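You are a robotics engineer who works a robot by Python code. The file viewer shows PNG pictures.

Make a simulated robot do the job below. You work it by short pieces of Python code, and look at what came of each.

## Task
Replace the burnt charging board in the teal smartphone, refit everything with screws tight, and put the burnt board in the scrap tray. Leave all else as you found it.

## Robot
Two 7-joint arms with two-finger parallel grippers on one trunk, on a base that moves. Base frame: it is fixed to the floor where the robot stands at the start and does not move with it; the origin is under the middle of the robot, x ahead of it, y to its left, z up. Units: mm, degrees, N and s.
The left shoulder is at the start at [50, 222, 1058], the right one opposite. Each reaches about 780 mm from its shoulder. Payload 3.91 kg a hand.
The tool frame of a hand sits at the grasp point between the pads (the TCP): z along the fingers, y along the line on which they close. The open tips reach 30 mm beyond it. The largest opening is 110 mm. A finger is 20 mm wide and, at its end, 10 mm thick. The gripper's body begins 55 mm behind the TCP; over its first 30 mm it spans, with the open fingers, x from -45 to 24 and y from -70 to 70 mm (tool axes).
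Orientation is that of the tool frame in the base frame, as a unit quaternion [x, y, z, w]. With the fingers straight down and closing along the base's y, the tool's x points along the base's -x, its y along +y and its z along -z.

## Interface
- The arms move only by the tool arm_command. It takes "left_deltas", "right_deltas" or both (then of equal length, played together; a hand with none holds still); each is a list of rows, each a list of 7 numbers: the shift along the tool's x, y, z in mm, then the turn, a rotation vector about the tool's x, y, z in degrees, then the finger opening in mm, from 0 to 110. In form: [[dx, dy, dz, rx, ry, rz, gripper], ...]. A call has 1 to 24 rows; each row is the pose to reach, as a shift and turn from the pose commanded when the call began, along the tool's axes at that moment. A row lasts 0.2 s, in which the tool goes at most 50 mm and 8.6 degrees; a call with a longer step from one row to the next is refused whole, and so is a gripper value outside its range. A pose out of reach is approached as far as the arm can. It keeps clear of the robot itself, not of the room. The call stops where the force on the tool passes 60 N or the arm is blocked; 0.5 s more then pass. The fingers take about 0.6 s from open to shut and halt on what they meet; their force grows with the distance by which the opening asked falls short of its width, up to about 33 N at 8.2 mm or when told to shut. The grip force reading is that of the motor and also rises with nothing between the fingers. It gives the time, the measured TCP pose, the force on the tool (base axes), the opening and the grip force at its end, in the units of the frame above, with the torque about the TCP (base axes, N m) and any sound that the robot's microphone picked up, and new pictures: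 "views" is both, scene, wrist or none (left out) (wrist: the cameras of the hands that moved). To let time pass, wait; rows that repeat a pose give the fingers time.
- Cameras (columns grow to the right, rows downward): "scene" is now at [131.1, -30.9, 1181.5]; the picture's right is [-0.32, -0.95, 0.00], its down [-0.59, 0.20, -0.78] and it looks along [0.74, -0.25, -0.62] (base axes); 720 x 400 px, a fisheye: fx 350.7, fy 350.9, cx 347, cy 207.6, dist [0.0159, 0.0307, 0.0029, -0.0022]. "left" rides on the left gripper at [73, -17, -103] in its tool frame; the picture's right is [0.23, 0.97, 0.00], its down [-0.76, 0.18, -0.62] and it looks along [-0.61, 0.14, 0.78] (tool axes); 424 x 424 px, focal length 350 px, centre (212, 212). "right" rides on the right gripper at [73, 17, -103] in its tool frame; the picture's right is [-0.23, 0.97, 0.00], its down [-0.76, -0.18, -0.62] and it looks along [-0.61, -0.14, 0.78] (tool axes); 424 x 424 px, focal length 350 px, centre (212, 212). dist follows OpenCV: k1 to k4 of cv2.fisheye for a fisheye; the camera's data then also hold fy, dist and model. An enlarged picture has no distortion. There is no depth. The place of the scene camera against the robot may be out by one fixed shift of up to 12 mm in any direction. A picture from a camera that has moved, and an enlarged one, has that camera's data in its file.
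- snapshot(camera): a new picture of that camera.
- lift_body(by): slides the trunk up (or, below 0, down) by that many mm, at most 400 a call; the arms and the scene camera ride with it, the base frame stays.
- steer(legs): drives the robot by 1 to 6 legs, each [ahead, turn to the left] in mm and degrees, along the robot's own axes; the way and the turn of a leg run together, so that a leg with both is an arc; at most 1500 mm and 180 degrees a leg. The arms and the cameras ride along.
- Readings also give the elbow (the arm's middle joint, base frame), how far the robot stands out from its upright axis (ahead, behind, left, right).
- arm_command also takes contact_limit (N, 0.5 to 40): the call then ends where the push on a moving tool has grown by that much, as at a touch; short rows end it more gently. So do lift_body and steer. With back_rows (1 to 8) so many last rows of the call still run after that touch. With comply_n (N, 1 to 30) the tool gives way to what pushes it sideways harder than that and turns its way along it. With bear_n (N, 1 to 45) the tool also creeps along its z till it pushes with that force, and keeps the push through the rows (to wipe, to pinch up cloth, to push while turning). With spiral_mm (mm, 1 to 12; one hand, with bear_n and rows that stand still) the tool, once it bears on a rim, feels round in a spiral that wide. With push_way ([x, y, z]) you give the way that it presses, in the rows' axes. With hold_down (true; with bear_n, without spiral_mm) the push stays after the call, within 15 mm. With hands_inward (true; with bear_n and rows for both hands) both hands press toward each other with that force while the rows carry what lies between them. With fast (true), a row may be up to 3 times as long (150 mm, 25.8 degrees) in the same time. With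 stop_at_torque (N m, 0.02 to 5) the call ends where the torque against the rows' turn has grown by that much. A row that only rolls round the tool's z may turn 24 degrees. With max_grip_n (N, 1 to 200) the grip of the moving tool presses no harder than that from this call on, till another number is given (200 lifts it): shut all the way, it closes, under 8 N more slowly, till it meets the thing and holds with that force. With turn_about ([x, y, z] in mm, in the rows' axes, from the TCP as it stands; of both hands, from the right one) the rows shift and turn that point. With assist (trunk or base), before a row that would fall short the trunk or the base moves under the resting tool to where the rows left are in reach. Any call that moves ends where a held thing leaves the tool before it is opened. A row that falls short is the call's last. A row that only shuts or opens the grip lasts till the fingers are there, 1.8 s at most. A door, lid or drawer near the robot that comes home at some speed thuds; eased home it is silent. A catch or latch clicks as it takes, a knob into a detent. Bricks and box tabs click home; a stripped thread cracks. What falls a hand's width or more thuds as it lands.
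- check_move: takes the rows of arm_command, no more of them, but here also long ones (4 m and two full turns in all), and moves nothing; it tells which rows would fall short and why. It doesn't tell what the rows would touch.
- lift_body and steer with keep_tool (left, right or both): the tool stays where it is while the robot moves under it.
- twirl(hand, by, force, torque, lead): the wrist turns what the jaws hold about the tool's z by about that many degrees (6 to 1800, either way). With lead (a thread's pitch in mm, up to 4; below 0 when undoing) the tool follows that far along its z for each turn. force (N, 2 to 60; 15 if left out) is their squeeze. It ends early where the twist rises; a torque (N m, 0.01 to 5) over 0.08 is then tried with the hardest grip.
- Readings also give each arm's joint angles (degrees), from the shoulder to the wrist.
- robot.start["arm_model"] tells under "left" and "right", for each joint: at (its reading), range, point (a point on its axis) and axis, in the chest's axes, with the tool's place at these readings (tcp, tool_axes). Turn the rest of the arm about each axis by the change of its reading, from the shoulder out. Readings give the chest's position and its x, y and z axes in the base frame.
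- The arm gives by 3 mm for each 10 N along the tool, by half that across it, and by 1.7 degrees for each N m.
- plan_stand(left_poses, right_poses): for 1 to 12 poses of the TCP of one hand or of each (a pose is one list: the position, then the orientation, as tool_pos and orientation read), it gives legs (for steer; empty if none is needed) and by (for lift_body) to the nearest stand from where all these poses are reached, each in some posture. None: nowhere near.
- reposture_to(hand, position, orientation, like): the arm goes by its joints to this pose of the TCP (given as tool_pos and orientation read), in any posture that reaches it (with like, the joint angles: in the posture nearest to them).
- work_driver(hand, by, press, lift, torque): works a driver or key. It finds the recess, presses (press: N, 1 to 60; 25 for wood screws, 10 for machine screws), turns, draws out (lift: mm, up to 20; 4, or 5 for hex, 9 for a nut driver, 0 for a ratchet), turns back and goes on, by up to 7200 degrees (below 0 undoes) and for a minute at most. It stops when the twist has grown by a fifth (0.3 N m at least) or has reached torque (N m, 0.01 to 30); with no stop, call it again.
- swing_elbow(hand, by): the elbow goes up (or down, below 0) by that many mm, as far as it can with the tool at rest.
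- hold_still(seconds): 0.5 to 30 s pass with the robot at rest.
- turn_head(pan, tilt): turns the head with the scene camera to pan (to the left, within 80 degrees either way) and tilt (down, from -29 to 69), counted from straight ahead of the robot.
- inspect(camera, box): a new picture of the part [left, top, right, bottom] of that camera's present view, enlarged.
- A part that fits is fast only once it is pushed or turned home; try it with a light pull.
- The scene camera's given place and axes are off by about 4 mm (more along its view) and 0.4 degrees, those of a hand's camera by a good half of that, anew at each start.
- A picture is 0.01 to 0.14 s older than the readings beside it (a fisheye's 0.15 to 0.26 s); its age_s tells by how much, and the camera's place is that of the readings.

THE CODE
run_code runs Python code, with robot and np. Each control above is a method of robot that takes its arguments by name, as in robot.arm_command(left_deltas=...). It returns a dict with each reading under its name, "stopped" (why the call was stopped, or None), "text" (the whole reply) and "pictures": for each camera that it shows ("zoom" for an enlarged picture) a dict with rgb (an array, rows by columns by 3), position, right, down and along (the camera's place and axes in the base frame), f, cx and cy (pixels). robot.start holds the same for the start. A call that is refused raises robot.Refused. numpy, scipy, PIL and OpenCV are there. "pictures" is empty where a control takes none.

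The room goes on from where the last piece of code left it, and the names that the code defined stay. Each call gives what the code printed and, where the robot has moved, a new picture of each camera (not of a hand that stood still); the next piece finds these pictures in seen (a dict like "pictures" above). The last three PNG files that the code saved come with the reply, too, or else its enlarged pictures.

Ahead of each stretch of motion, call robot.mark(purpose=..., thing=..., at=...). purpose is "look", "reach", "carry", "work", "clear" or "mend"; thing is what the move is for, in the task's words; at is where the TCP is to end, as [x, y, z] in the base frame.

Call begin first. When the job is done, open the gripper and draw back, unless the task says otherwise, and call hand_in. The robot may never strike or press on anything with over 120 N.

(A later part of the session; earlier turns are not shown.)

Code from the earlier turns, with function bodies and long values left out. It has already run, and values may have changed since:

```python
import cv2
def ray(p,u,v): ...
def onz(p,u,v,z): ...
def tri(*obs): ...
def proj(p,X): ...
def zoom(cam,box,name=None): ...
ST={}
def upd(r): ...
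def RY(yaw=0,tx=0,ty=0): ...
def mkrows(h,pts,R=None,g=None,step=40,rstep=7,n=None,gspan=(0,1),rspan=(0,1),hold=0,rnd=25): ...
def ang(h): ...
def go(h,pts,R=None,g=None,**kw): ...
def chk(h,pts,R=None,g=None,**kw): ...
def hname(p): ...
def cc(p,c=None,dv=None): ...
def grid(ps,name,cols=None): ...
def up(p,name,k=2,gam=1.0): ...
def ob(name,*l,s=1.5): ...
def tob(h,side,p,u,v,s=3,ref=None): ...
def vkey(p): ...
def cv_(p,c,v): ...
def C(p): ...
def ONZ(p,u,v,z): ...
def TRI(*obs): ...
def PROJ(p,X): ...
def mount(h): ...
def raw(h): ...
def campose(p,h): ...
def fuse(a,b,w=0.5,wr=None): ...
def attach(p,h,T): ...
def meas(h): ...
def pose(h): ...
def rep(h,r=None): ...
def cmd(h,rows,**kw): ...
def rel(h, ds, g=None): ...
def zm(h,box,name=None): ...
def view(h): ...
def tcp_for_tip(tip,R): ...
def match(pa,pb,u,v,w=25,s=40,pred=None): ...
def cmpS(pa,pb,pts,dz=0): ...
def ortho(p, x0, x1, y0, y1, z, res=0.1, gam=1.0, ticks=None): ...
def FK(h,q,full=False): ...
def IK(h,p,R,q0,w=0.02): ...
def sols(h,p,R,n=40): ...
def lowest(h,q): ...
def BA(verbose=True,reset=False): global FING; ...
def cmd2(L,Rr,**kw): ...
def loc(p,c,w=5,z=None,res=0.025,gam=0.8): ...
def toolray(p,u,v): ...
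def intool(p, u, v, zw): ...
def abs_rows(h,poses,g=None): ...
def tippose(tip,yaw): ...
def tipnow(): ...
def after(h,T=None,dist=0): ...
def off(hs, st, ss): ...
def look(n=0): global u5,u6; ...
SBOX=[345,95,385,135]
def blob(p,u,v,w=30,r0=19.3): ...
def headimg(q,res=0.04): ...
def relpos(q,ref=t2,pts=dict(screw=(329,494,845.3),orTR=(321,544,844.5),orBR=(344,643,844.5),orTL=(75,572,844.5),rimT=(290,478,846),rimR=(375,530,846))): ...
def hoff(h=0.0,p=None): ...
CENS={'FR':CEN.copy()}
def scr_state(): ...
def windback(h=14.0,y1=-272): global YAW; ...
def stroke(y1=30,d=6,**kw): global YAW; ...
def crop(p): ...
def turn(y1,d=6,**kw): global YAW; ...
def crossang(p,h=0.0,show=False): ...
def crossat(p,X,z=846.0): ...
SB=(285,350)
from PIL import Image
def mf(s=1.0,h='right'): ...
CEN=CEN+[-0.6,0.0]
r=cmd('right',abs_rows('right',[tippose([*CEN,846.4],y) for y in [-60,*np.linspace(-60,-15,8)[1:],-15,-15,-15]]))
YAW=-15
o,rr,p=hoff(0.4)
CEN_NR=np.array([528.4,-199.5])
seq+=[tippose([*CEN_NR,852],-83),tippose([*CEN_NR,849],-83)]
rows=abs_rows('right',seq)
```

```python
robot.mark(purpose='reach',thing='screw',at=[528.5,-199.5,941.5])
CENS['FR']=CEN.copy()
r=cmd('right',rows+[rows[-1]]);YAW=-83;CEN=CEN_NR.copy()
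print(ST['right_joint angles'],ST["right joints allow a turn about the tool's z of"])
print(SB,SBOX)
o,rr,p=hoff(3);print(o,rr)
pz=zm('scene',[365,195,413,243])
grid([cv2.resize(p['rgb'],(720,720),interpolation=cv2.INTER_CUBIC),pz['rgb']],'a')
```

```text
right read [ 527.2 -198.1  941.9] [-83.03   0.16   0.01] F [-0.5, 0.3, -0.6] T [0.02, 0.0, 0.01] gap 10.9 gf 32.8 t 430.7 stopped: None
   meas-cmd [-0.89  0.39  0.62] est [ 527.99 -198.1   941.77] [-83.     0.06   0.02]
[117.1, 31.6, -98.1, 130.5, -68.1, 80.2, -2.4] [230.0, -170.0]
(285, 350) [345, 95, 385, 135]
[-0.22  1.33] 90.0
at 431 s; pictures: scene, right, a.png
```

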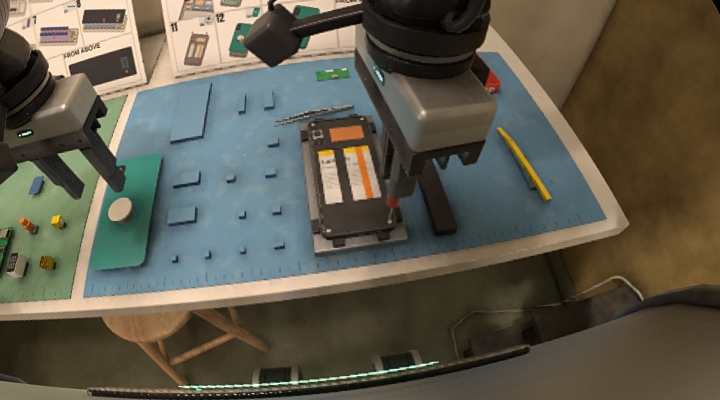

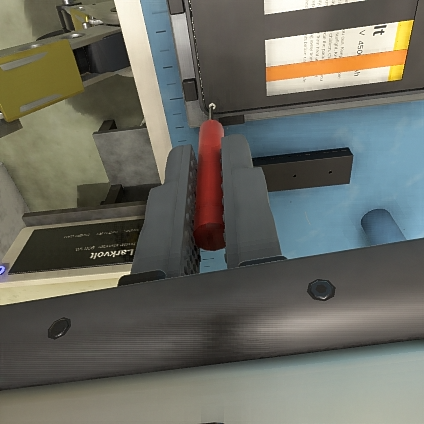

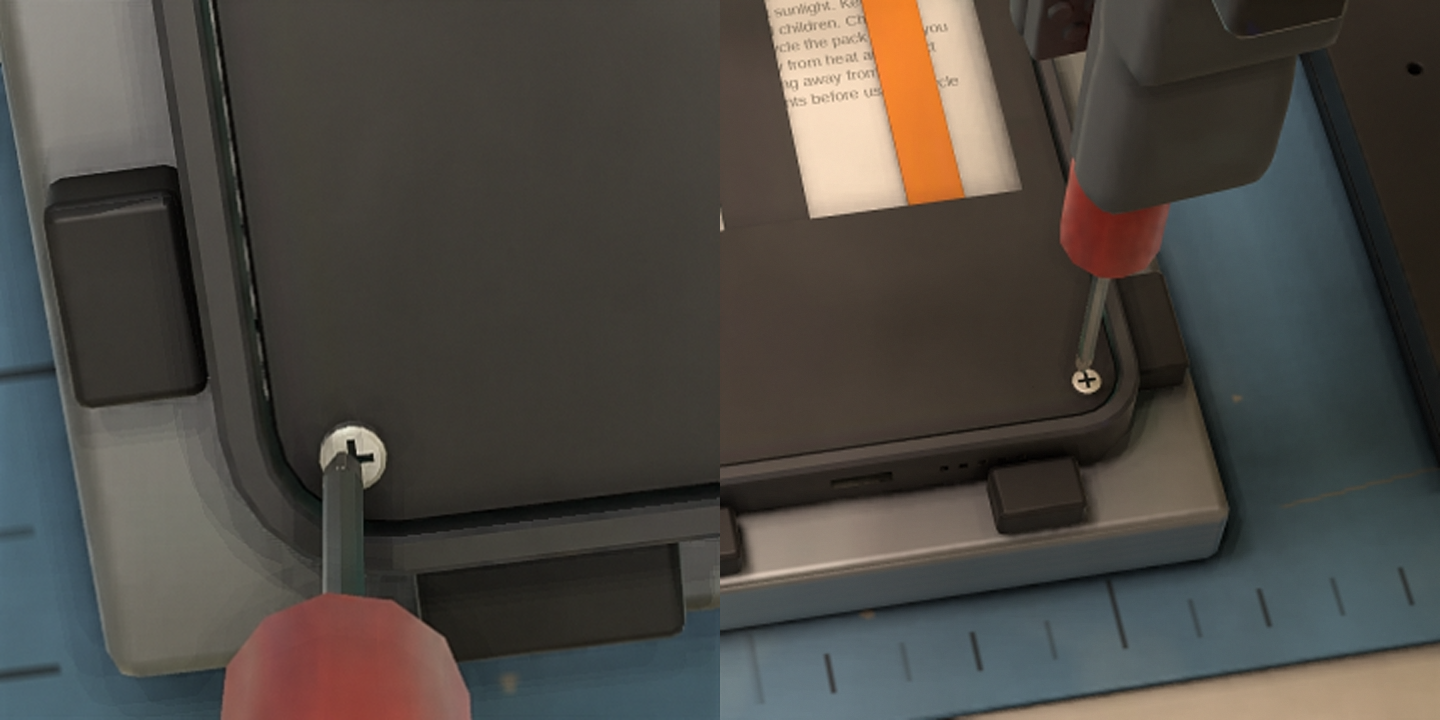

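```python
t=tipnow();print(t)
CEN=t[:2]+[0.4,-1.3]
r=cmd('right',abs_rows('right',[tippose([*CEN,848],YAW),tippose([*CEN,846.8],YAW)]+[tippose([*CEN,846.8],YAW)]*2))
SBOX=[370,200,410,240]
def look2(n=0,h=0.0):
    a=zm('right',[178,62,248,132]);b=zm('scene',SBOX)
    A=cv2.resize(a['rgb'][205:325,143:263],None,fx=5,fy=5,interpolation=cv2.INTER_CUBIC)
    u,v=proj(cc(b),np.array([*SCRP,846.0]));u=int(u);v=int(v)
    B=cv2.resize(b['rgb'][v-50:v+50,u-50:u+50],None,fx=6,fy=6,interpolation=cv2.INTER_CUBIC)
    o,rr,_=hoff(h,a)
    print('off',o,rr,'cross',crossang(a,h))
    return np.hstack([A,(255*(B/255.)**0.7).astype(np.uint8)])
SCRP=CEN_NR
Image.fromarray(look2(h=0.8)).save('a.png')
```

```text
[ 528.11 -199.3   849.17]
right read [ 529.9 -199.8  939.6] [-83.03   0.32   0.02] F [-0.1, -1.1, -0.1] T [-0.02, -0.02, 0.01] gap 10.9 gf 33.1 t 431.6 stopped: None
   > left_mean force: [0.33, -0.22, 0.11]
   > right_mean force: [-0.12, -0.05, 0.0]
   meas-cmd [ 0.81 -0.8  -0.51] cmd [ 528.35 -199.31  939.4 ]
off [0.73 0.34] 90.0 cross (np.float64(10.25), 47, 30)
at 432 s; pictures: scene, right, a.png
```

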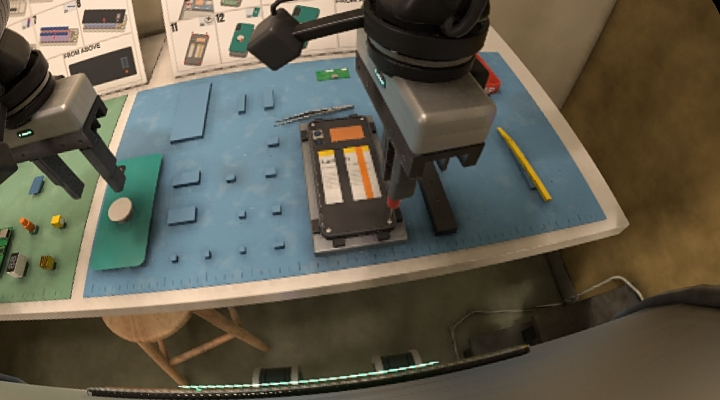

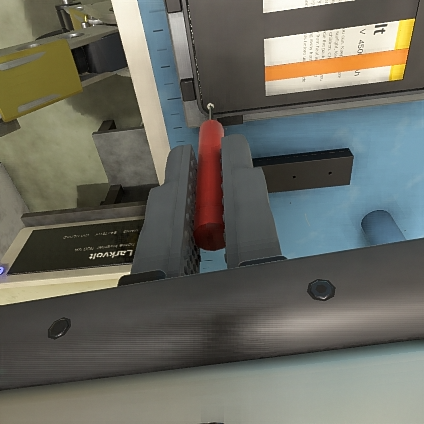

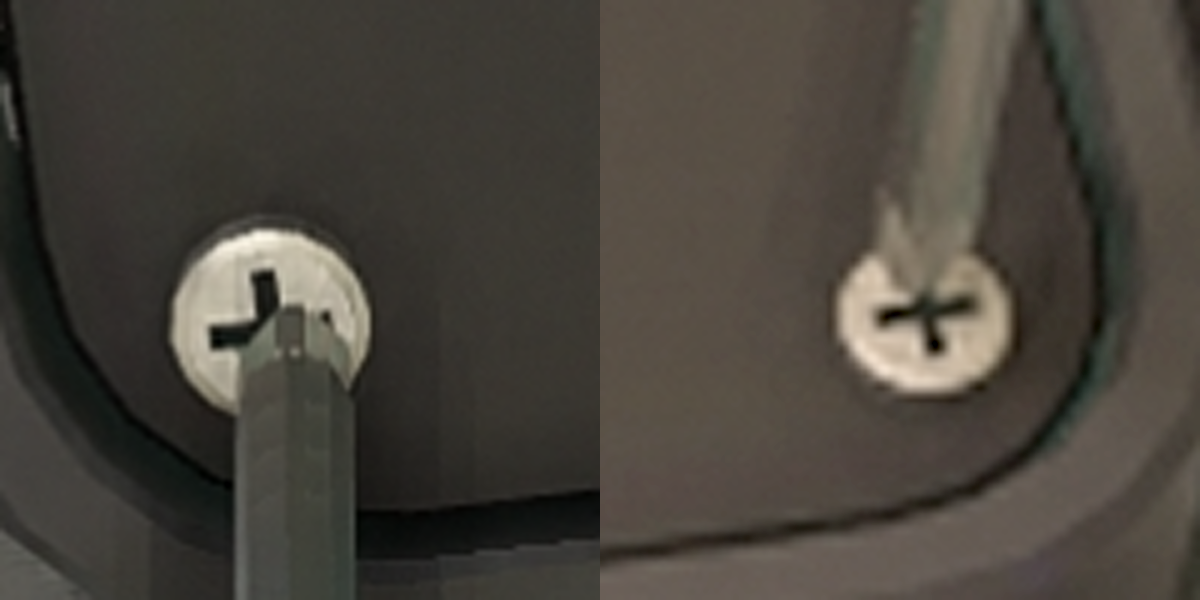

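```python
robot.mark(purpose='work',thing='screw',at=[528.3,-199.4,936])
CEN=CEN+[-0.5,-0.1];ims=[]
for z in (846.2,845.2,843.5):
    r=cmd('right',abs_rows('right',[tippose([*CEN,z],YAW)]*4))
    ims.append(look2(h=0))
Image.fromarray(cv2.resize(np.vstack(ims),None,fx=0.75,fy=0.75,interpolation=cv2.INTER_AREA)).save('a.png')
```

```text
right read [ 528.8 -200.   938.2] [-83.03   0.25  -0.07] F [0.8, -0.7, 0.7] T [0.0, -0.03, 0.0] gap 10.9 gf 32.9 t 432.5 stopped: None
   > left_mean force: [-0.15, 0.14, 0.0]
   > right_mean force: [0.04, -0.03, 1.19]
   meas-cmd [ 1.45 -0.48 -0.79] cmd [ 527.85 -199.41  938.8 ]
off [0.91 0.23] 90.0 cross (np.float64(6.25), 56, 32)
right read [ 528.4 -199.5  937.8] [-82.94   0.09  -0.08] F [1.4, -0.8, 2.6] T [-0.04, -0.08, 0.0] gap 10.9 gf 33.8 t 433.4 stopped: None
   > left_mean force: [0.07, 0.07, 0.24]
   > right_mean force: [1.02, -0.22, 3.3]
   meas-cmd [ 0.55 -0.79  0.04] cmd [ 527.85 -199.41  937.8 ]
off [0.58 0.29] 90.0 cross (np.float64(4.75), 63, 16)
right read [ 528.5 -199.4  937.8] [-82.94   0.08   0.09] F [-0.5, -0.8, 8.2] T [-0.09, 0.01, -0.04] gap 11.0 gf 33.2 t 434.3 stopped: None
   > left_mean force: [-0.48, 0.06, -0.08]
   > right_mean force: [-0.02, -0.71, 6.81]
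   meas-cmd [ 0.67 -0.72  1.72] cmd [ 527.85 -199.41  936.1 ]
off [0.48 0.3 ] 90.0 cross (np.float64(5.25), 64, 16)
at 434 s; pictures: scene, a.png
```

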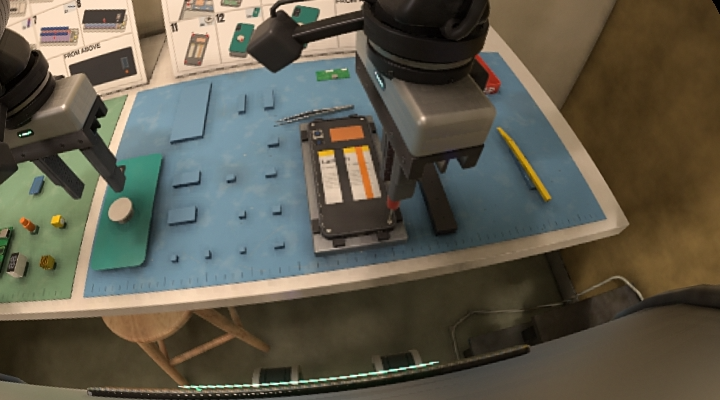

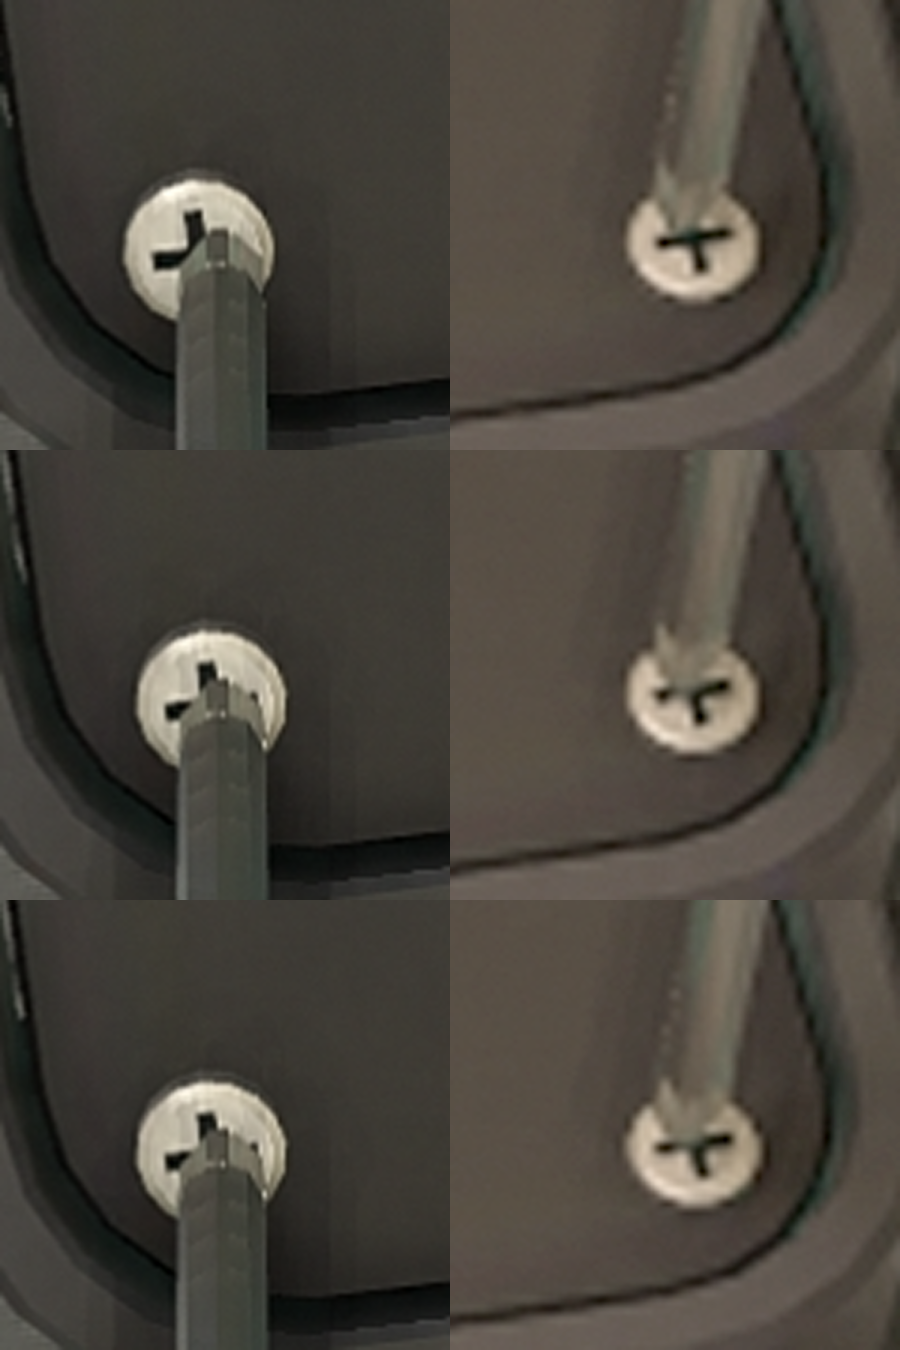

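```python
ZC=846.7;ims=[]
for k in range(4):
    y1=YAW+27
    r=cmd('right',abs_rows('right',[tippose([*CEN,843.5],y) for y in np.linspace(YAW,y1,10)[1:]]));YAW=y1
    print(r.get('heard'))
    ims.append(look2(h=0))
Image.fromarray(cv2.resize(np.vstack([np.hstack(ims[:2]),np.hstack(ims[2:])]),None,fx=0.7,fy=0.7,interpolation=cv2.INTER_AREA)).save('a.png')
```

```text
right read [ 526.6 -198.   937.6] [-56.21  -0.21  -0.15] F [0.1, -0.6, 5.0] T [-0.09, 0.0, -0.04] gap 11.0 gf 32.7 t 436.5 stopped: None
   meas-cmd [-0.38  2.01  1.27] cmd [ 527.29 -199.62  936.1 ]
None
off [0.18 1.75] 73.38144772482444 cross (np.float64(-1.25), 42, 16)
right read [ 527.2 -200.2  938.4] [-29.44   0.13  -0.39] F [1.0, 1.0, 7.2] T [0.04, -0.05, -0.04] gap 11.0 gf 33.1 t 438.6 stopped: None
   meas-cmd [ 0.13 -0.85  2.33] cmd [ 526.88 -200.07  936.1 ]
None
numpy/_core/fromnumeric.py:3860: RuntimeWarning: Mean of empty slice.
  return _methods._mean(a, axis=axis, dtype=dtype,
numpy/_core/_methods.py:144: RuntimeWarning: invalid value encountered in scalar divide
  ret = ret.dtype.type(ret / rcount)
Traceback (most recent call last):
  File "code123", line 6, in <module>
    ims.append(look2(h=0))
               ~~~~~^^^^^
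  File "code121", line 11, in look2
    print('off',o,rr,'cross',crossang(a,h))
                             ~~~~~~~~^^^^^
  File "code106", line 15, in crossang
    best.sort();return np.mean([b[1] for b in best[:4]]),round(best[0][0]),best[0][2]
                                                               ~~~~^^^
IndexError: list index out of range
at 439 s; pictures: scene, right, 616_zoom.png, 619_zoom.png, 620_zoom.png
```

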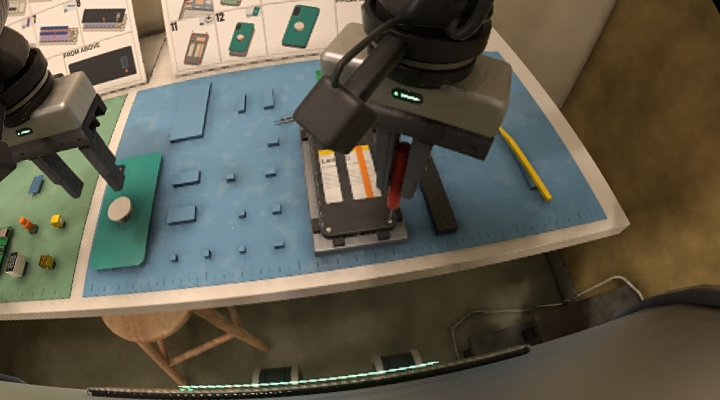

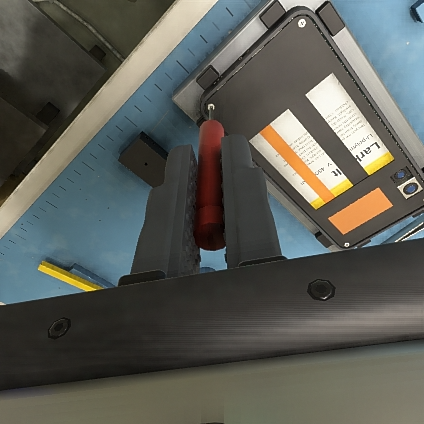

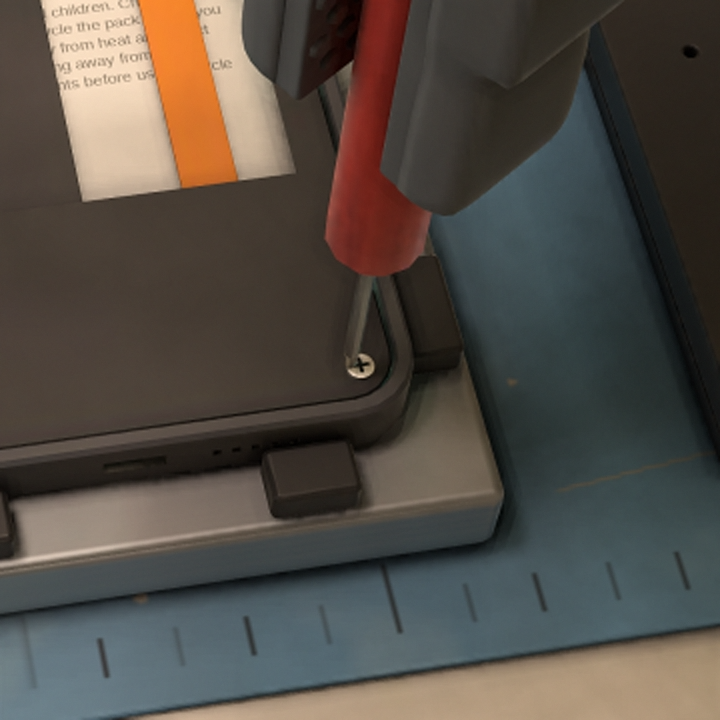

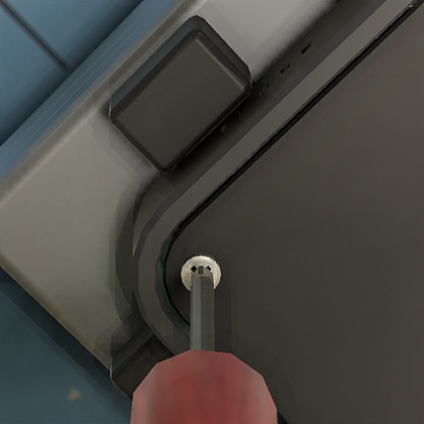

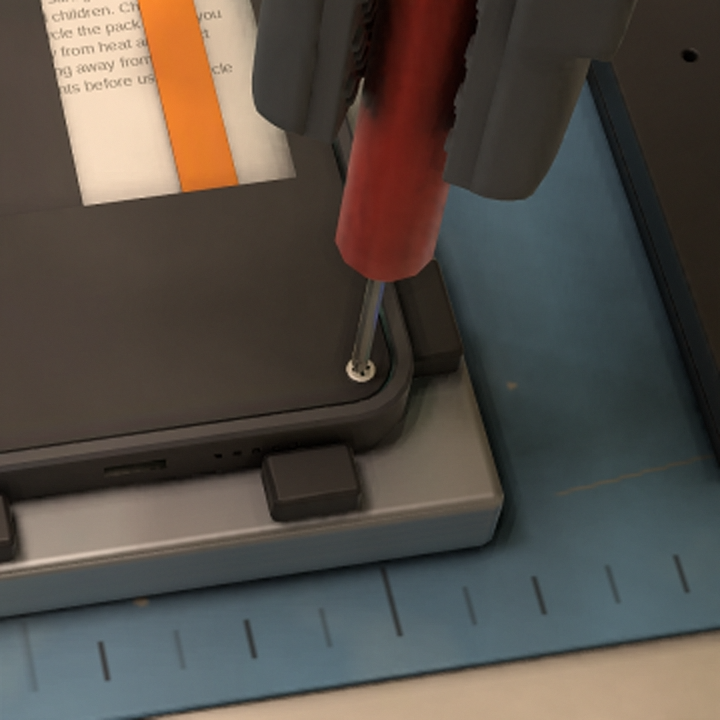

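```python
robot.mark(purpose='look',thing='poster',at=[527,-200,946])
r=cmd('right',abs_rows('right',[tippose([*CEN,z],YAW) for z in (846,849,853,853)]))
a=zm('right',[178,62,248,132]);print(crossat(a,np.array([*CEN_NR,846.0])))
r=upd(robot.turn_head(pan=8,tilt=18));p=r['pictures']['scene']
up(p,'a',2)
up(a,'b',2)
```

```text
right read [ 526.2 -201.2  946.3] [-29.18   0.     0.  ] F [0.6, -0.5, -0.3] T [0.01, 0.0, -0.02] gap 11.0 gf 32.5 t 439.6 stopped: None
   meas-cmd [-0.78 -1.21  0.19] cmd [ 526.88 -200.07  945.6 ]
(np.float64(1.8), array([ 528.38, -199.3 ,  846.  ]))
at 441 s; pictures: scene, right, a.png, b.png
```

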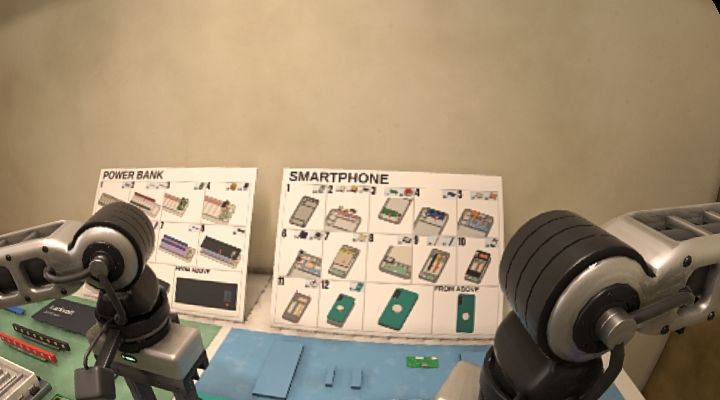

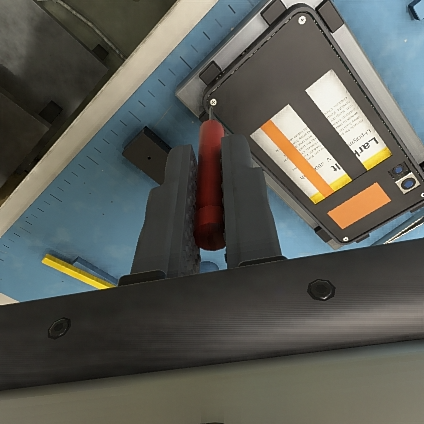

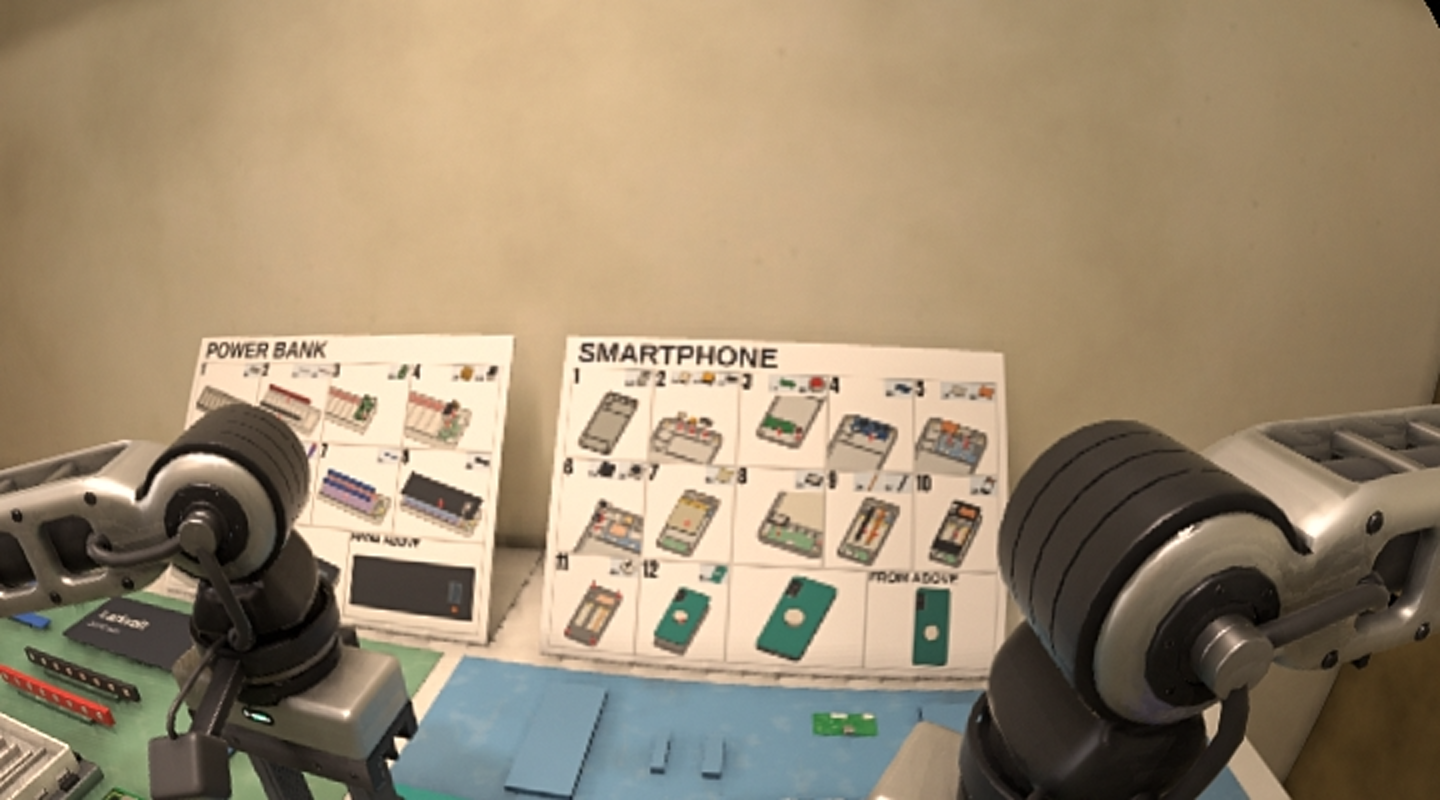

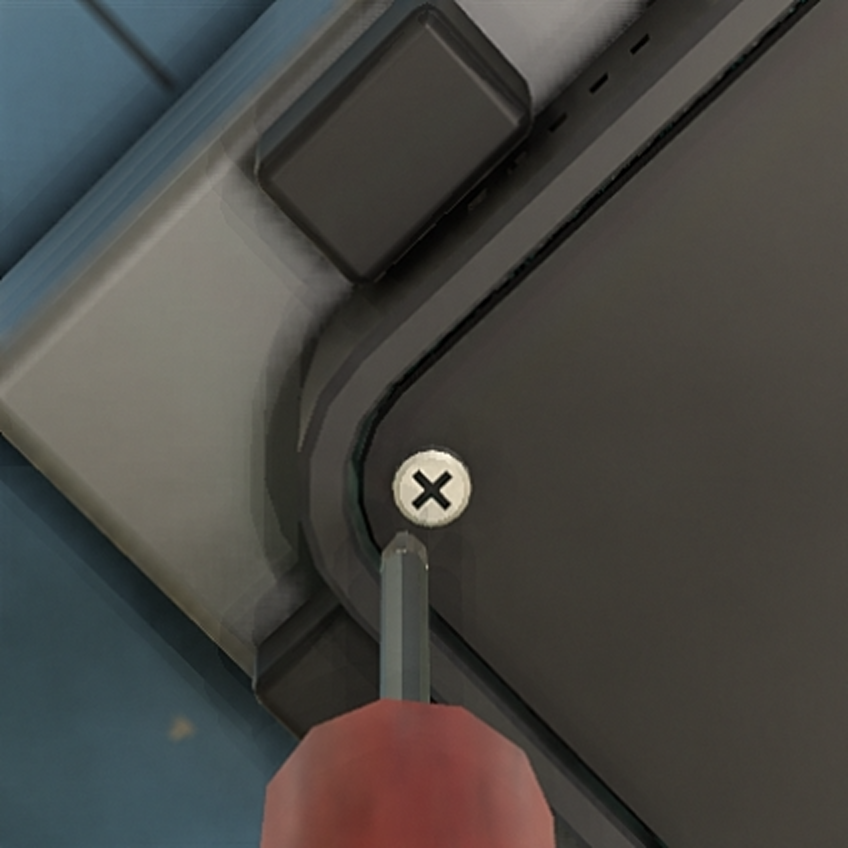

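```python
import os
ph=zm('scene',[365,230,505,340],'a')
r=upd(robot.turn_head(pan=-8,tilt=58))
fs=sorted(os.listdir('.'));print(len(fs),fs[:10],fs[-30:])
z=[f for f in fs if f.endswith('_zoom.png')];print(len(z))
if z: print(Image.open(z[-1]).info)
```

```text
12 ['.link', '.mark', '.new', '.shown', 'a.png', 'a0.png', 'a1.png', 'b.png', 'c.png', 'now.json'] ['.link', '.mark', '.new', '.shown', 'a.png', 'a0.png', 'a1.png', 'b.png', 'c.png', 'now.json', 'pics', 'printed.txt']
0
at 443 s; pictures: scene, a.png
```

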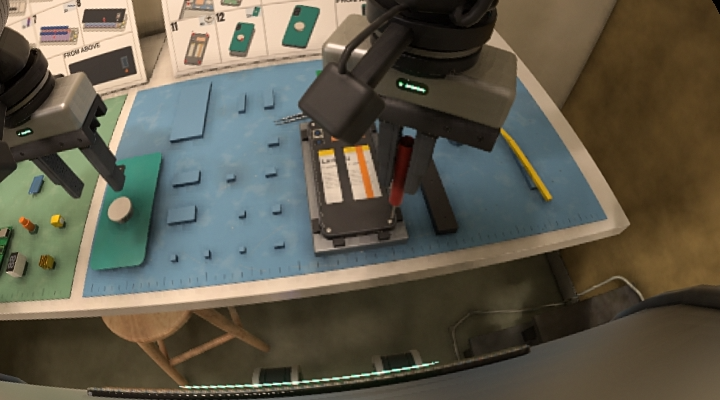

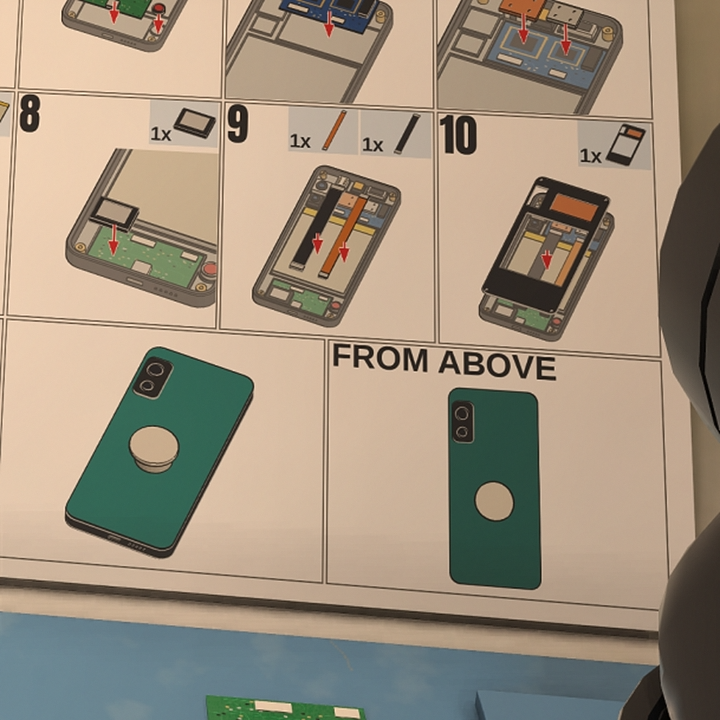

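```python
fs=sorted(os.listdir('pics'),key=lambda f:int(f.split('_')[0]) if f.split('_')[0].isdigit() else -1);print(len(fs),fs[:5],fs[-8:])
z=[f for f in fs if f.endswith('_zoom.png')];print(len(z))
print(Image.open('pics/'+z[-2]).info,Image.open('pics/'+z[-2]).size)
```

```text
1302 ['000_scene.png', '000_left.json', '000_left.png', '000_scene.json', '000_right.png'] ['628_scene.png', '628_scene.json', '629_scene.png', '629_right.json', '629_scene.json', '629_right.png', '629_left.json', '629_left.png']
265
{} (424, 424)
at 443 s; pictures: none, as the robot has not moved
```

```python
import json
j=json.load(open('pics/'+z[-2][:-4]+'.json'));print(j)
H=[]
for f in z:
    im=Image.open('pics/'+f)
    if im.size!=(424,424): continue
    j=json.load(open('pics/'+f[:-4]+'.json'));H.append((f,j))
print(len(H))
```

```text
{'position': [470.5, -151.0, 1048.3], 'right': [0.673, 0.7396, 0.001], 'down': [0.5784, -0.5271, 0.6226], 'along': [0.461, -0.4185, -0.7826], 'f': 2116.7, 'cx': 205.9, 'cy': 908.6, 'age_s': 0.033}
148
at 443 s; pictures: none, as the robot has not moved
```

```python
def topv(f,j,X,half=4.0,res=0.08,z=845.8):
    im=np.array(Image.open('pics/'+f).convert('RGB'));P0=np.array(j['position']);n=int(2*half/res)
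    gx,gy=np.meshgrid(np.linspace(half,-half,n),np.linspace(half,-half,n),indexing='ij')
    D=np.stack([X[0]+gx,X[1]+gy,np.full_like(gx,z)],-1)-P0;w=D@np.array(j['along'])
    U=j['cx']+j['f']*(D@np.array(j['right']))/w;V=j['cy']+j['f']*(D@np.array(j['down']))/w
    if U[n//2,n//2]<0 or U[n//2,n//2]>424 or V[n//2,n//2]<0 or V[n//2,n//2]>424: return None
    return cv2.remap(im,U.astype(np.float32),V.astype(np.float32),cv2.INTER_CUBIC)
T=[]
for f,j in H:
    if j['f']<900 or j['position'][2]>1120: continue
    t=topv(f,j,(681,-196.7),4.5,0.075)
    if t is None: continue
    t=t.copy();cv2.putText(t,f[:3],(2,12),0,0.4,(0,255,255),1);T.append(t)
print(len(T))
W=13
while len(T)%W: T.append(np.zeros_like(T[0]))
Image.fromarray(np.vstack([np.hstack(T[i:i+W]) for i in range(0,len(T),W)])).save('a.png')
```

```text
105
at 443 s; pictures: a.png
```

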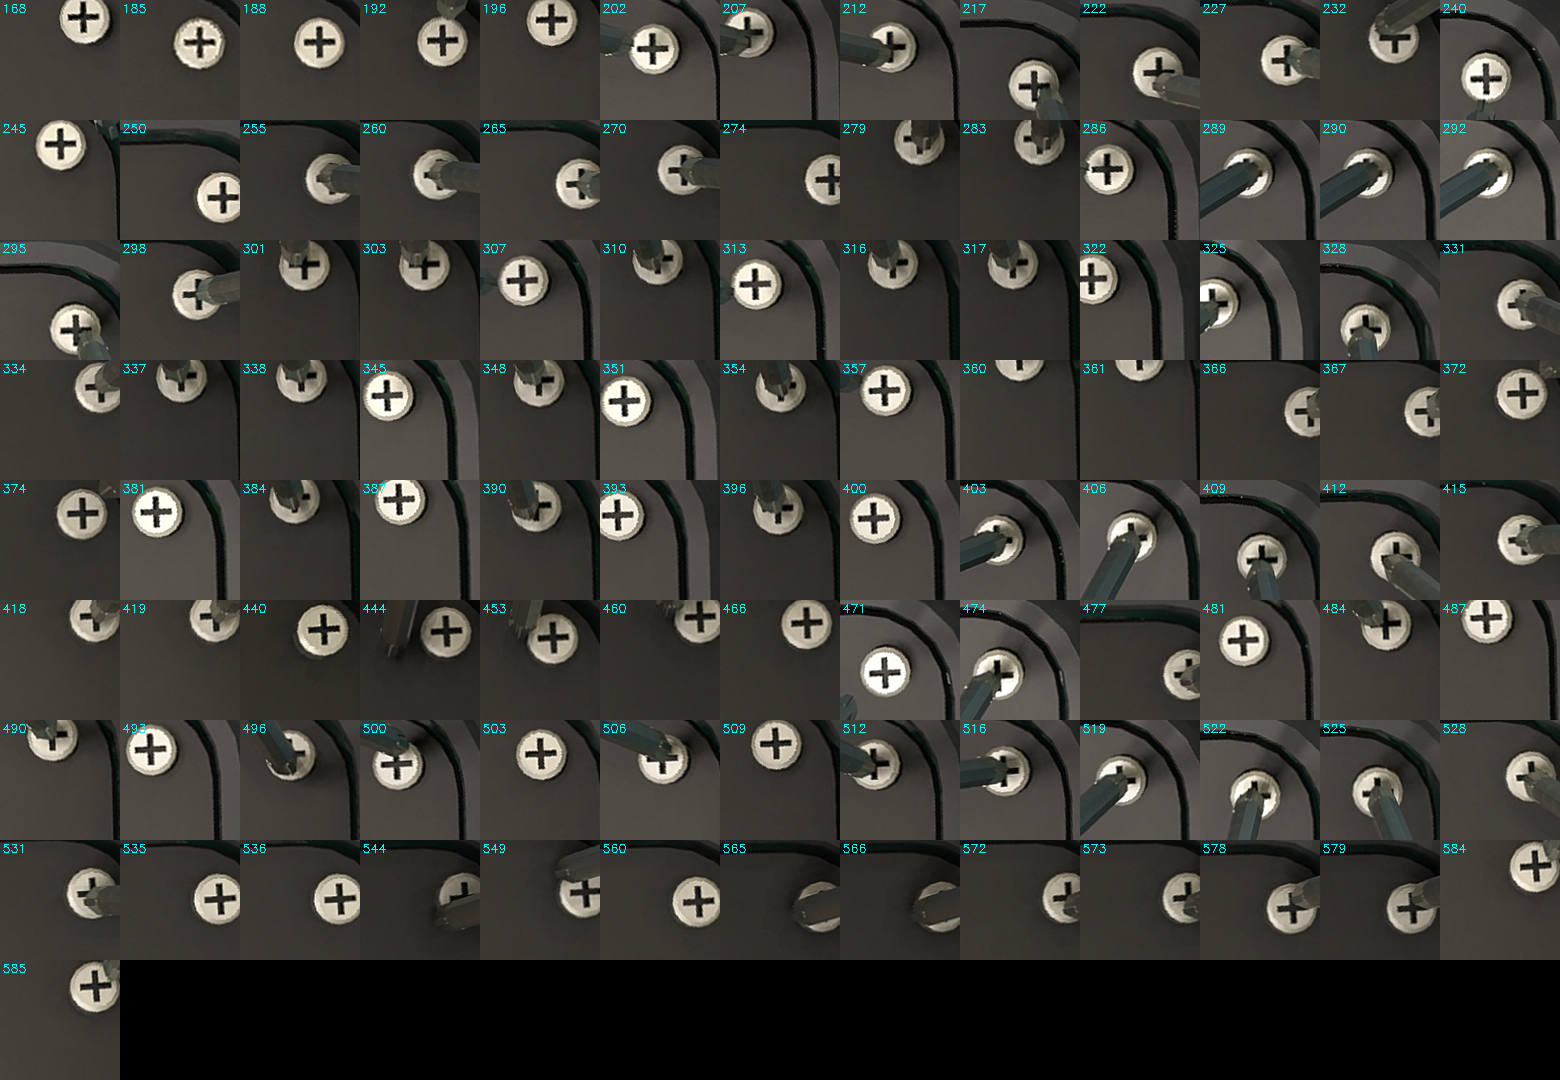

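```python
def cang(f,j,X=(681,-196.7)):
    t=topv(f,j,X,7.0,0.04);g=cv2.cvtColor(t,cv2.COLOR_RGB2GRAY).astype(float)
    m=(g>0.5*(np.percentile(g,98.5)+np.percentile(g,50))).astype(np.uint8);m=cv2.morphologyEx(m,cv2.MORPH_CLOSE,np.ones((21,21),np.uint8))
    c=max(cv2.findContours(m,cv2.RETR_EXTERNAL,cv2.CHAIN_APPROX_NONE)[0],key=cv2.contourArea);(x,y),ax,_=cv2.fitEllipse(c)
    yy,xx=np.mgrid[:g.shape[0],:g.shape[1]];w=None
    for it in range(3):
        rr=np.hypot(xx-x,yy-y)*0.04;top=np.percentile(g[rr<1.5],70);w=np.clip(top-g-0.25*top,0,0.35*top)*(rr<1.5)
        x,y=(w*xx).sum()/w.sum(),(w*yy).sum()/w.sum()
    zc=((xx-x)-1j*(yy-y));mom=(w*zc**4/np.maximum(abs(zc),1)**2).sum()
    return np.degrees(np.angle(mom))/4,np.round(np.array(ax)*0.04,2),np.degrees(np.arctan2(j['right'][1],j['right'][0]))-76.7
HD={f[:3]:(f,j) for f,j in H}
for k in (168,185,188,192,196,202,240,245,250,274,286,307,313,322,345,351,357,372,374,381,387,393,400,440,444,466,471,481,487,493,503,509,535,536,560,585):
    a_,ax,yw=cang(*HD[str(k)]);print(k,round(a_,1),ax,round(yw))
print('NR',cang(*HD[[k for k in HD if int(k)>620][0]],X=(528.4,-199.5)))
```

```text
168 1.2 [3.63 3.67] 0
185 0.8 [3.58 3.62] 0
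188 1.0 [3.54 3.65] 0
192 1.1 [3.48 3.64] 1
196 1.2 [3.57 3.61] 30
202 0.5 [3.28 3.47] 91
240 1.6 [3.33 3.5 ] -179
245 1.4 [3.42 3.65] 25
250 1.2 [3.48 3.66] -83
274 10.0 [3.31 3.75] -58
286 -0.2 [3.44 3.49] 90
307 1.7 [3.32 3.5 ] 88
313 1.5 [3.27 3.5 ] 88
322 1.6 [3.34 3.51] 88
345 2.3 [3.38 3.51] 88
351 2.2 [3.44 3.49] 88
357 2.4 [3.44 3.51] 89
372 2.1 [3.52 3.67] -40
374 1.9 [3.54 3.65] -40
381 2.1 [3.38 3.5 ] 88
387 2.2 [3.42 3.5 ] 88
393 2.2 [3.39 3.48] 88
400 2.2 [3.43 3.52] 88
440 3.1 [3.72 3.74] -8
444 2.9 [3.41 3.76] 0
466 3.0 [3.62 3.65] 0
471 2.7 [3.34 3.42] -200
481 2.9 [3.29 3.48] 75
487 2.9 [3.34 3.51] 75
493 2.9 [3.46 3.5 ] 75
503 3.1 [3.47 3.63] 40
509 2.9 [3.49 3.59] 40
535 4.4 [3.56 3.69] -75
536 4.4 [3.57 3.69] -75
560 4.2 [3.58 3.66] -60
585 3.4 [3.28 3.75] -15
NR (np.float64(1.054480904331274), array([3.63, 3.71]), np.float64(-29.000668773270846))
at 443 s; pictures: none, as the robot has not moved
```

```python
T=[]
for f,j in H:
    if j['f']<900 or j['position'][2]>1120: continue
    t=topv(f,j,(680,-133.7),4.5,0.04)
    if t is None: continue
    t=t.copy();cv2.putText(t,f[:3]+' %d'%round(np.degrees(np.arctan2(j['right'][1],j['right'][0]))-76.7),(2,14),0,0.5,(0,255,255),1);T.append(t)
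    try: print(f,cang(f,j,(680,-133.7)))
    except Exception as e: print(f,e)
W=7
while len(T)%W: T.append(np.zeros_like(T[0]))
Image.fromarray(np.vstack([np.hstack(T[i:i+W]) for i in range(0,len(T),W)])).save('a.png')
for k in sorted(HD):
    if 195<int(k)<540:
        j=HD[k][1];print(k,round(j['position'][2]-103-92.6,1),round(np.degrees(np.arctan2(j['right'][1],j['right'][0]))-76.7),end=' | ')
```

```text
code129:8: RuntimeWarning: invalid value encountered in scalar divide
  x,y=(w*xx).sum()/w.sum(),(w*yy).sum()/w.sum()
046_zoom.png index -1 is out of bounds for axis 0 with size 0
058_zoom.png index -1 is out of bounds for axis 0 with size 0
189_zoom.png (np.float64(1.2384792531163), array([3.48, 3.61]), np.float64(0.3977104824883497))
426_zoom.png (np.float64(40.96021864532569), array([3.39, 7.38]), np.float64(-82.96932501703456))
430_zoom.png (np.float64(25.892416577595196), array([3.3 , 3.79]), np.float64(-82.9288322863978))
433_zoom.png (np.float64(-39.80937589050913), array([3.96, 9.18]), np.float64(-132.72707112615404))
436_zoom.png (np.float64(-24.619242900069644), array([ 3.42, 11.27]), np.float64(-7.978986218686899))
196 852.1 30 | 202 850.5 91 | 207 847.5 91 | 212 847.5 91 | 217 847.1 -149 | 222 847.8 -89 | 227 846.9 -89 | 232 847.6 -44 | 240 850.0 -179 | 245 845.0 25 | 250 849.6 -83 | 255 848.0 -82 | 260 847.1 -82 | 265 847.4 -82 | 270 847.0 -82 | 274 848.5 -58 | 279 847.0 12 | 283 847.0 12 | 286 849.4 90 | 289 847.4 -225 | 290 847.4 -225 | 292 847.4 -225 | 295 848.1 -145 | 298 848.0 -65 | 301 847.2 15 | 303 847.2 15 | 307 852.3 88 | 310 847.2 30 | 313 852.0 88 | 316 847.4 30 | 317 847.4 30 | 322 853.0 88 | 325 846.8 -220 | 328 848.2 -160 | 331 847.7 -100 | 334 847.6 -35 | 337 846.7 30 | 338 846.7 30 | 345 852.8 88 | 348 847.7 30 | 351 853.1 88 | 354 847.9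 30 | 357 853.2 89 | 360 847.5 30 | 361 847.5 30 | 366 847.0 -40 | 367 847.0 -40 | 372 856.5 -40 | 374 856.5 -40 | 375 856.5 -40 | 381 860.8 88 | 384 847.8 30 | 387 862.1 88 | 390 847.5 30 | 393 861.3 88 | 396 846.2 30 | 400 860.7 88 | 403 848.1 -235 | 406 846.7 -195 | 409 847.8 -155 | 412 848.6 -115 | 415 846.9 -75 | 418 847.3 -20 | 419 847.3 -20 | 426 850.3 -83 | 430 847.7 -83 | 433 847.6 -133 | 436 847.0 -8 | 440 847.0 -8 | 444 846.1 0 | 453 845.9 0 | 460 846.1 0 | 466 854.5 0 | 471 854.4 -200 | 474 848.2 -200 | 477 847.0 -70 | 481 870.3 75 | 484 846.2 46 | 487 873.5 75 | 490 846.5 46 | 493 872.5 75 | 496 846.3 46 | 500 847.0 80 | 503 861.2 40 | 506 846.2 80 | 509 860.1 40 | 512 846.9 80 | 516 846.8 -250 | 519 847.2 -215 | 522 847.9 -180 | 525 848.1 -145 | 528 846.1 -110 | 531 846.5 -75 | 535 858.8 -75 | 536 858.8 -75 |
at 443 s; pictures: a.png
```

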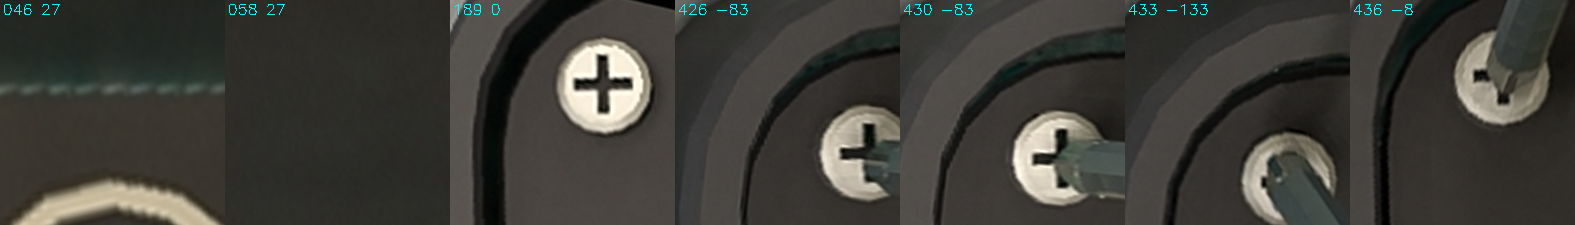

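```python
robot.mark(purpose='work',thing='screw',at=[528,-199.5,937.5])
def tipoff(a=None):
    a=zm('right',[178,62,248,132]) if a is None else a
    u,v,rr=blob(a,203,268,30,r0=19.8);z=a['tcp'][2]-93
    return (onz(cc(a),202.2,269.5,z)-onz(cc(a),u,v,z))[:2],a
def cr(a): return cv2.resize(a['rgb'][235:305,167:237],None,fx=4,fy=4,interpolation=cv2.INTER_CUBIC)
seq=[tippose([*CEN,852.5],y) for y in (-35,-56,-77,-83)]+[tippose([CEN[0],CEN[1]-0.6,z],-83) for z in (849,847.2,847.2,847.2)]
r=cmd('right',abs_rows('right',seq));YAW=-83
o,a=tipoff();print(o)
Image.fromarray(look2(h=0.5)).save('a.png')
```

```text
right read [ 526.6 -198.8  939.5] [-82.78   0.     0.  ] F [-0.5, -0.8, 0.2] T [0.0, 0.03, -0.03] gap 11.0 gf 33.0 t 444.3 stopped: None
   > left_mean force: [0.09, 0.14, -0.2]
   > right_mean force: [-0.09, -0.02, 0.13]
   meas-cmd [-0.81  0.8  -0.13] cmd [ 527.85 -200.01  939.8 ]
[-0.36 -0.43]
off [-0.24 -0.06] 90.0 cross (np.float64(-2.75), 63, 34)
at 444 s; pictures: scene, right, a.png
```

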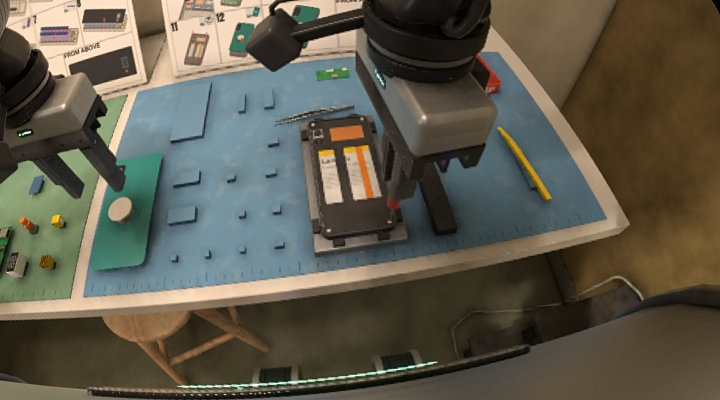

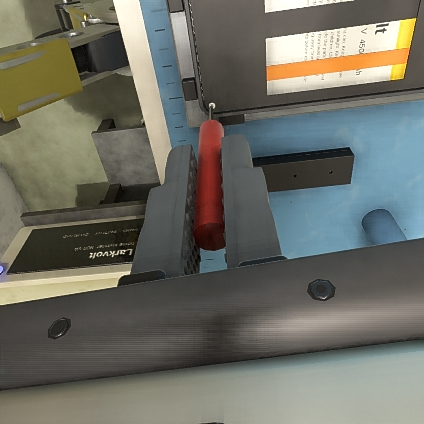

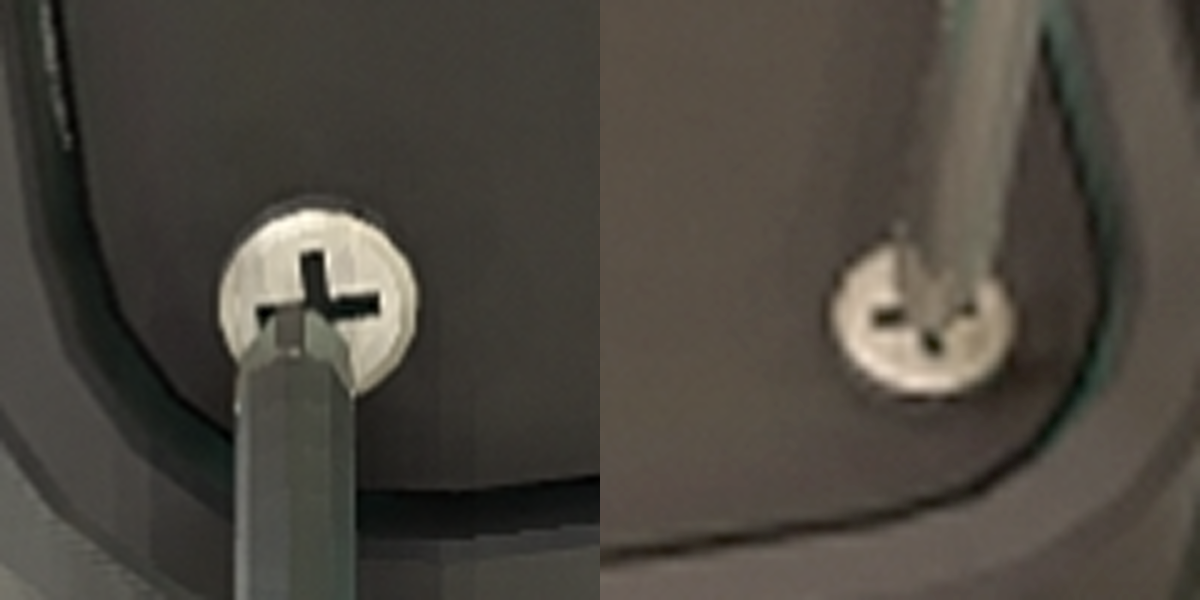

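```python
ims=[];y=CEN[1]-1.2;x0=CEN[0]+0.2;sg=1
for k in range(5):
    seq=[tippose([x0-0.3,y,845.6],YAW)] if k==0 else []
    for i in range(4):
        for xx in (0,sg*0.9):
            y+=0.05;seq.append(tippose([x0+xx,y,845.1],YAW))
        sg=-sg
    seq+=[tippose([x0+0.3,y,845.1],YAW)]*3
    r=cmd('right',abs_rows('right',seq));o,a=tipoff();print('   off',o,r.get('heard'));ims.append(cr(a))
Image.fromarray(np.hstack(ims)).save('a.png')
```

```text
right read [ 528.7 -200.4  936.9] [-82.78   0.     0.  ] F [-1.0, 0.4, 3.3] T [-0.02, 0.09, -0.03] gap 11.0 gf 33.6 t 446.7 stopped: None
   > left_mean force: [-0.09, 0.0, -0.36]
   > right_mean force: [-0.46, 0.29, 3.41]
   meas-cmd [ 0.49 -0.04  0.16] cmd [ 528.35 -200.21  937.7 ]
   off [ 0.16 -0.46] None
right read [ 527.8 -199.2  937.7] [-82.78   0.     0.  ] F [-0.3, 0.2, 0.7] T [0.0, 0.05, 0.03] gap 11.0 gf 33.1 t 449.0 stopped: None
   > left_mean force: [0.04, -0.24, 0.17]
   > right_mean force: [-0.1, -0.11, 0.29]
   meas-cmd [-0.05 -0.17  0.15] cmd [ 528.35 -199.81  937.7 ]
   off [-0.41 -0.4 ] None
right read [ 528.3 -199.6  937.8] [-82.78   0.     0.  ] F [-0.3, 0.9, 1.1] T [0.02, 0.02, 0.0] gap 11.0 gf 32.6 t 451.3 stopped: None
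   > left_mean force: [0.31, -0.19, 0.12]
   > right_mean force: [0.1, -0.39, 0.47]
   meas-cmd [ 0.46 -0.98  0.23] cmd [ 528.35 -199.41  937.7 ]
   off [ 0.23 -0.77] None
right read [ 526.6 -197.8  938.3] [-82.78  -0.08  -0.09] F [0.4, -0.9, 2.9] T [-0.06, -0.01, 0.02] gap 11.0 gf 33.2 t 453.6 stopped: None
   > left_mean force: [-0.08, -0.18, 0.01]
   > right_mean force: [0.44, -0.73, 2.47]
   meas-cmd [-1.12  0.67  0.02] cmd [ 528.35 -199.01  937.7 ]
   off [-0.28  0.33] None
right read [ 527.4 -198.2  938.9] [-82.78  -0.08  -0.09] F [-0.1, 0.3, 3.4] T [-0.03, -0.03, -0.03] gap 11.0 gf 33.0 t 455.9 stopped: None
   > left_mean force: [-0.09, 0.01, -0.22]
   > right_mean force: [0.17, -0.26, 2.67]
   meas-cmd [-0.87  0.44  1.04] cmd [ 528.35 -198.61  937.7 ]
   off [-0.05  0.95] None
at 456 s; pictures: scene, a.png
```

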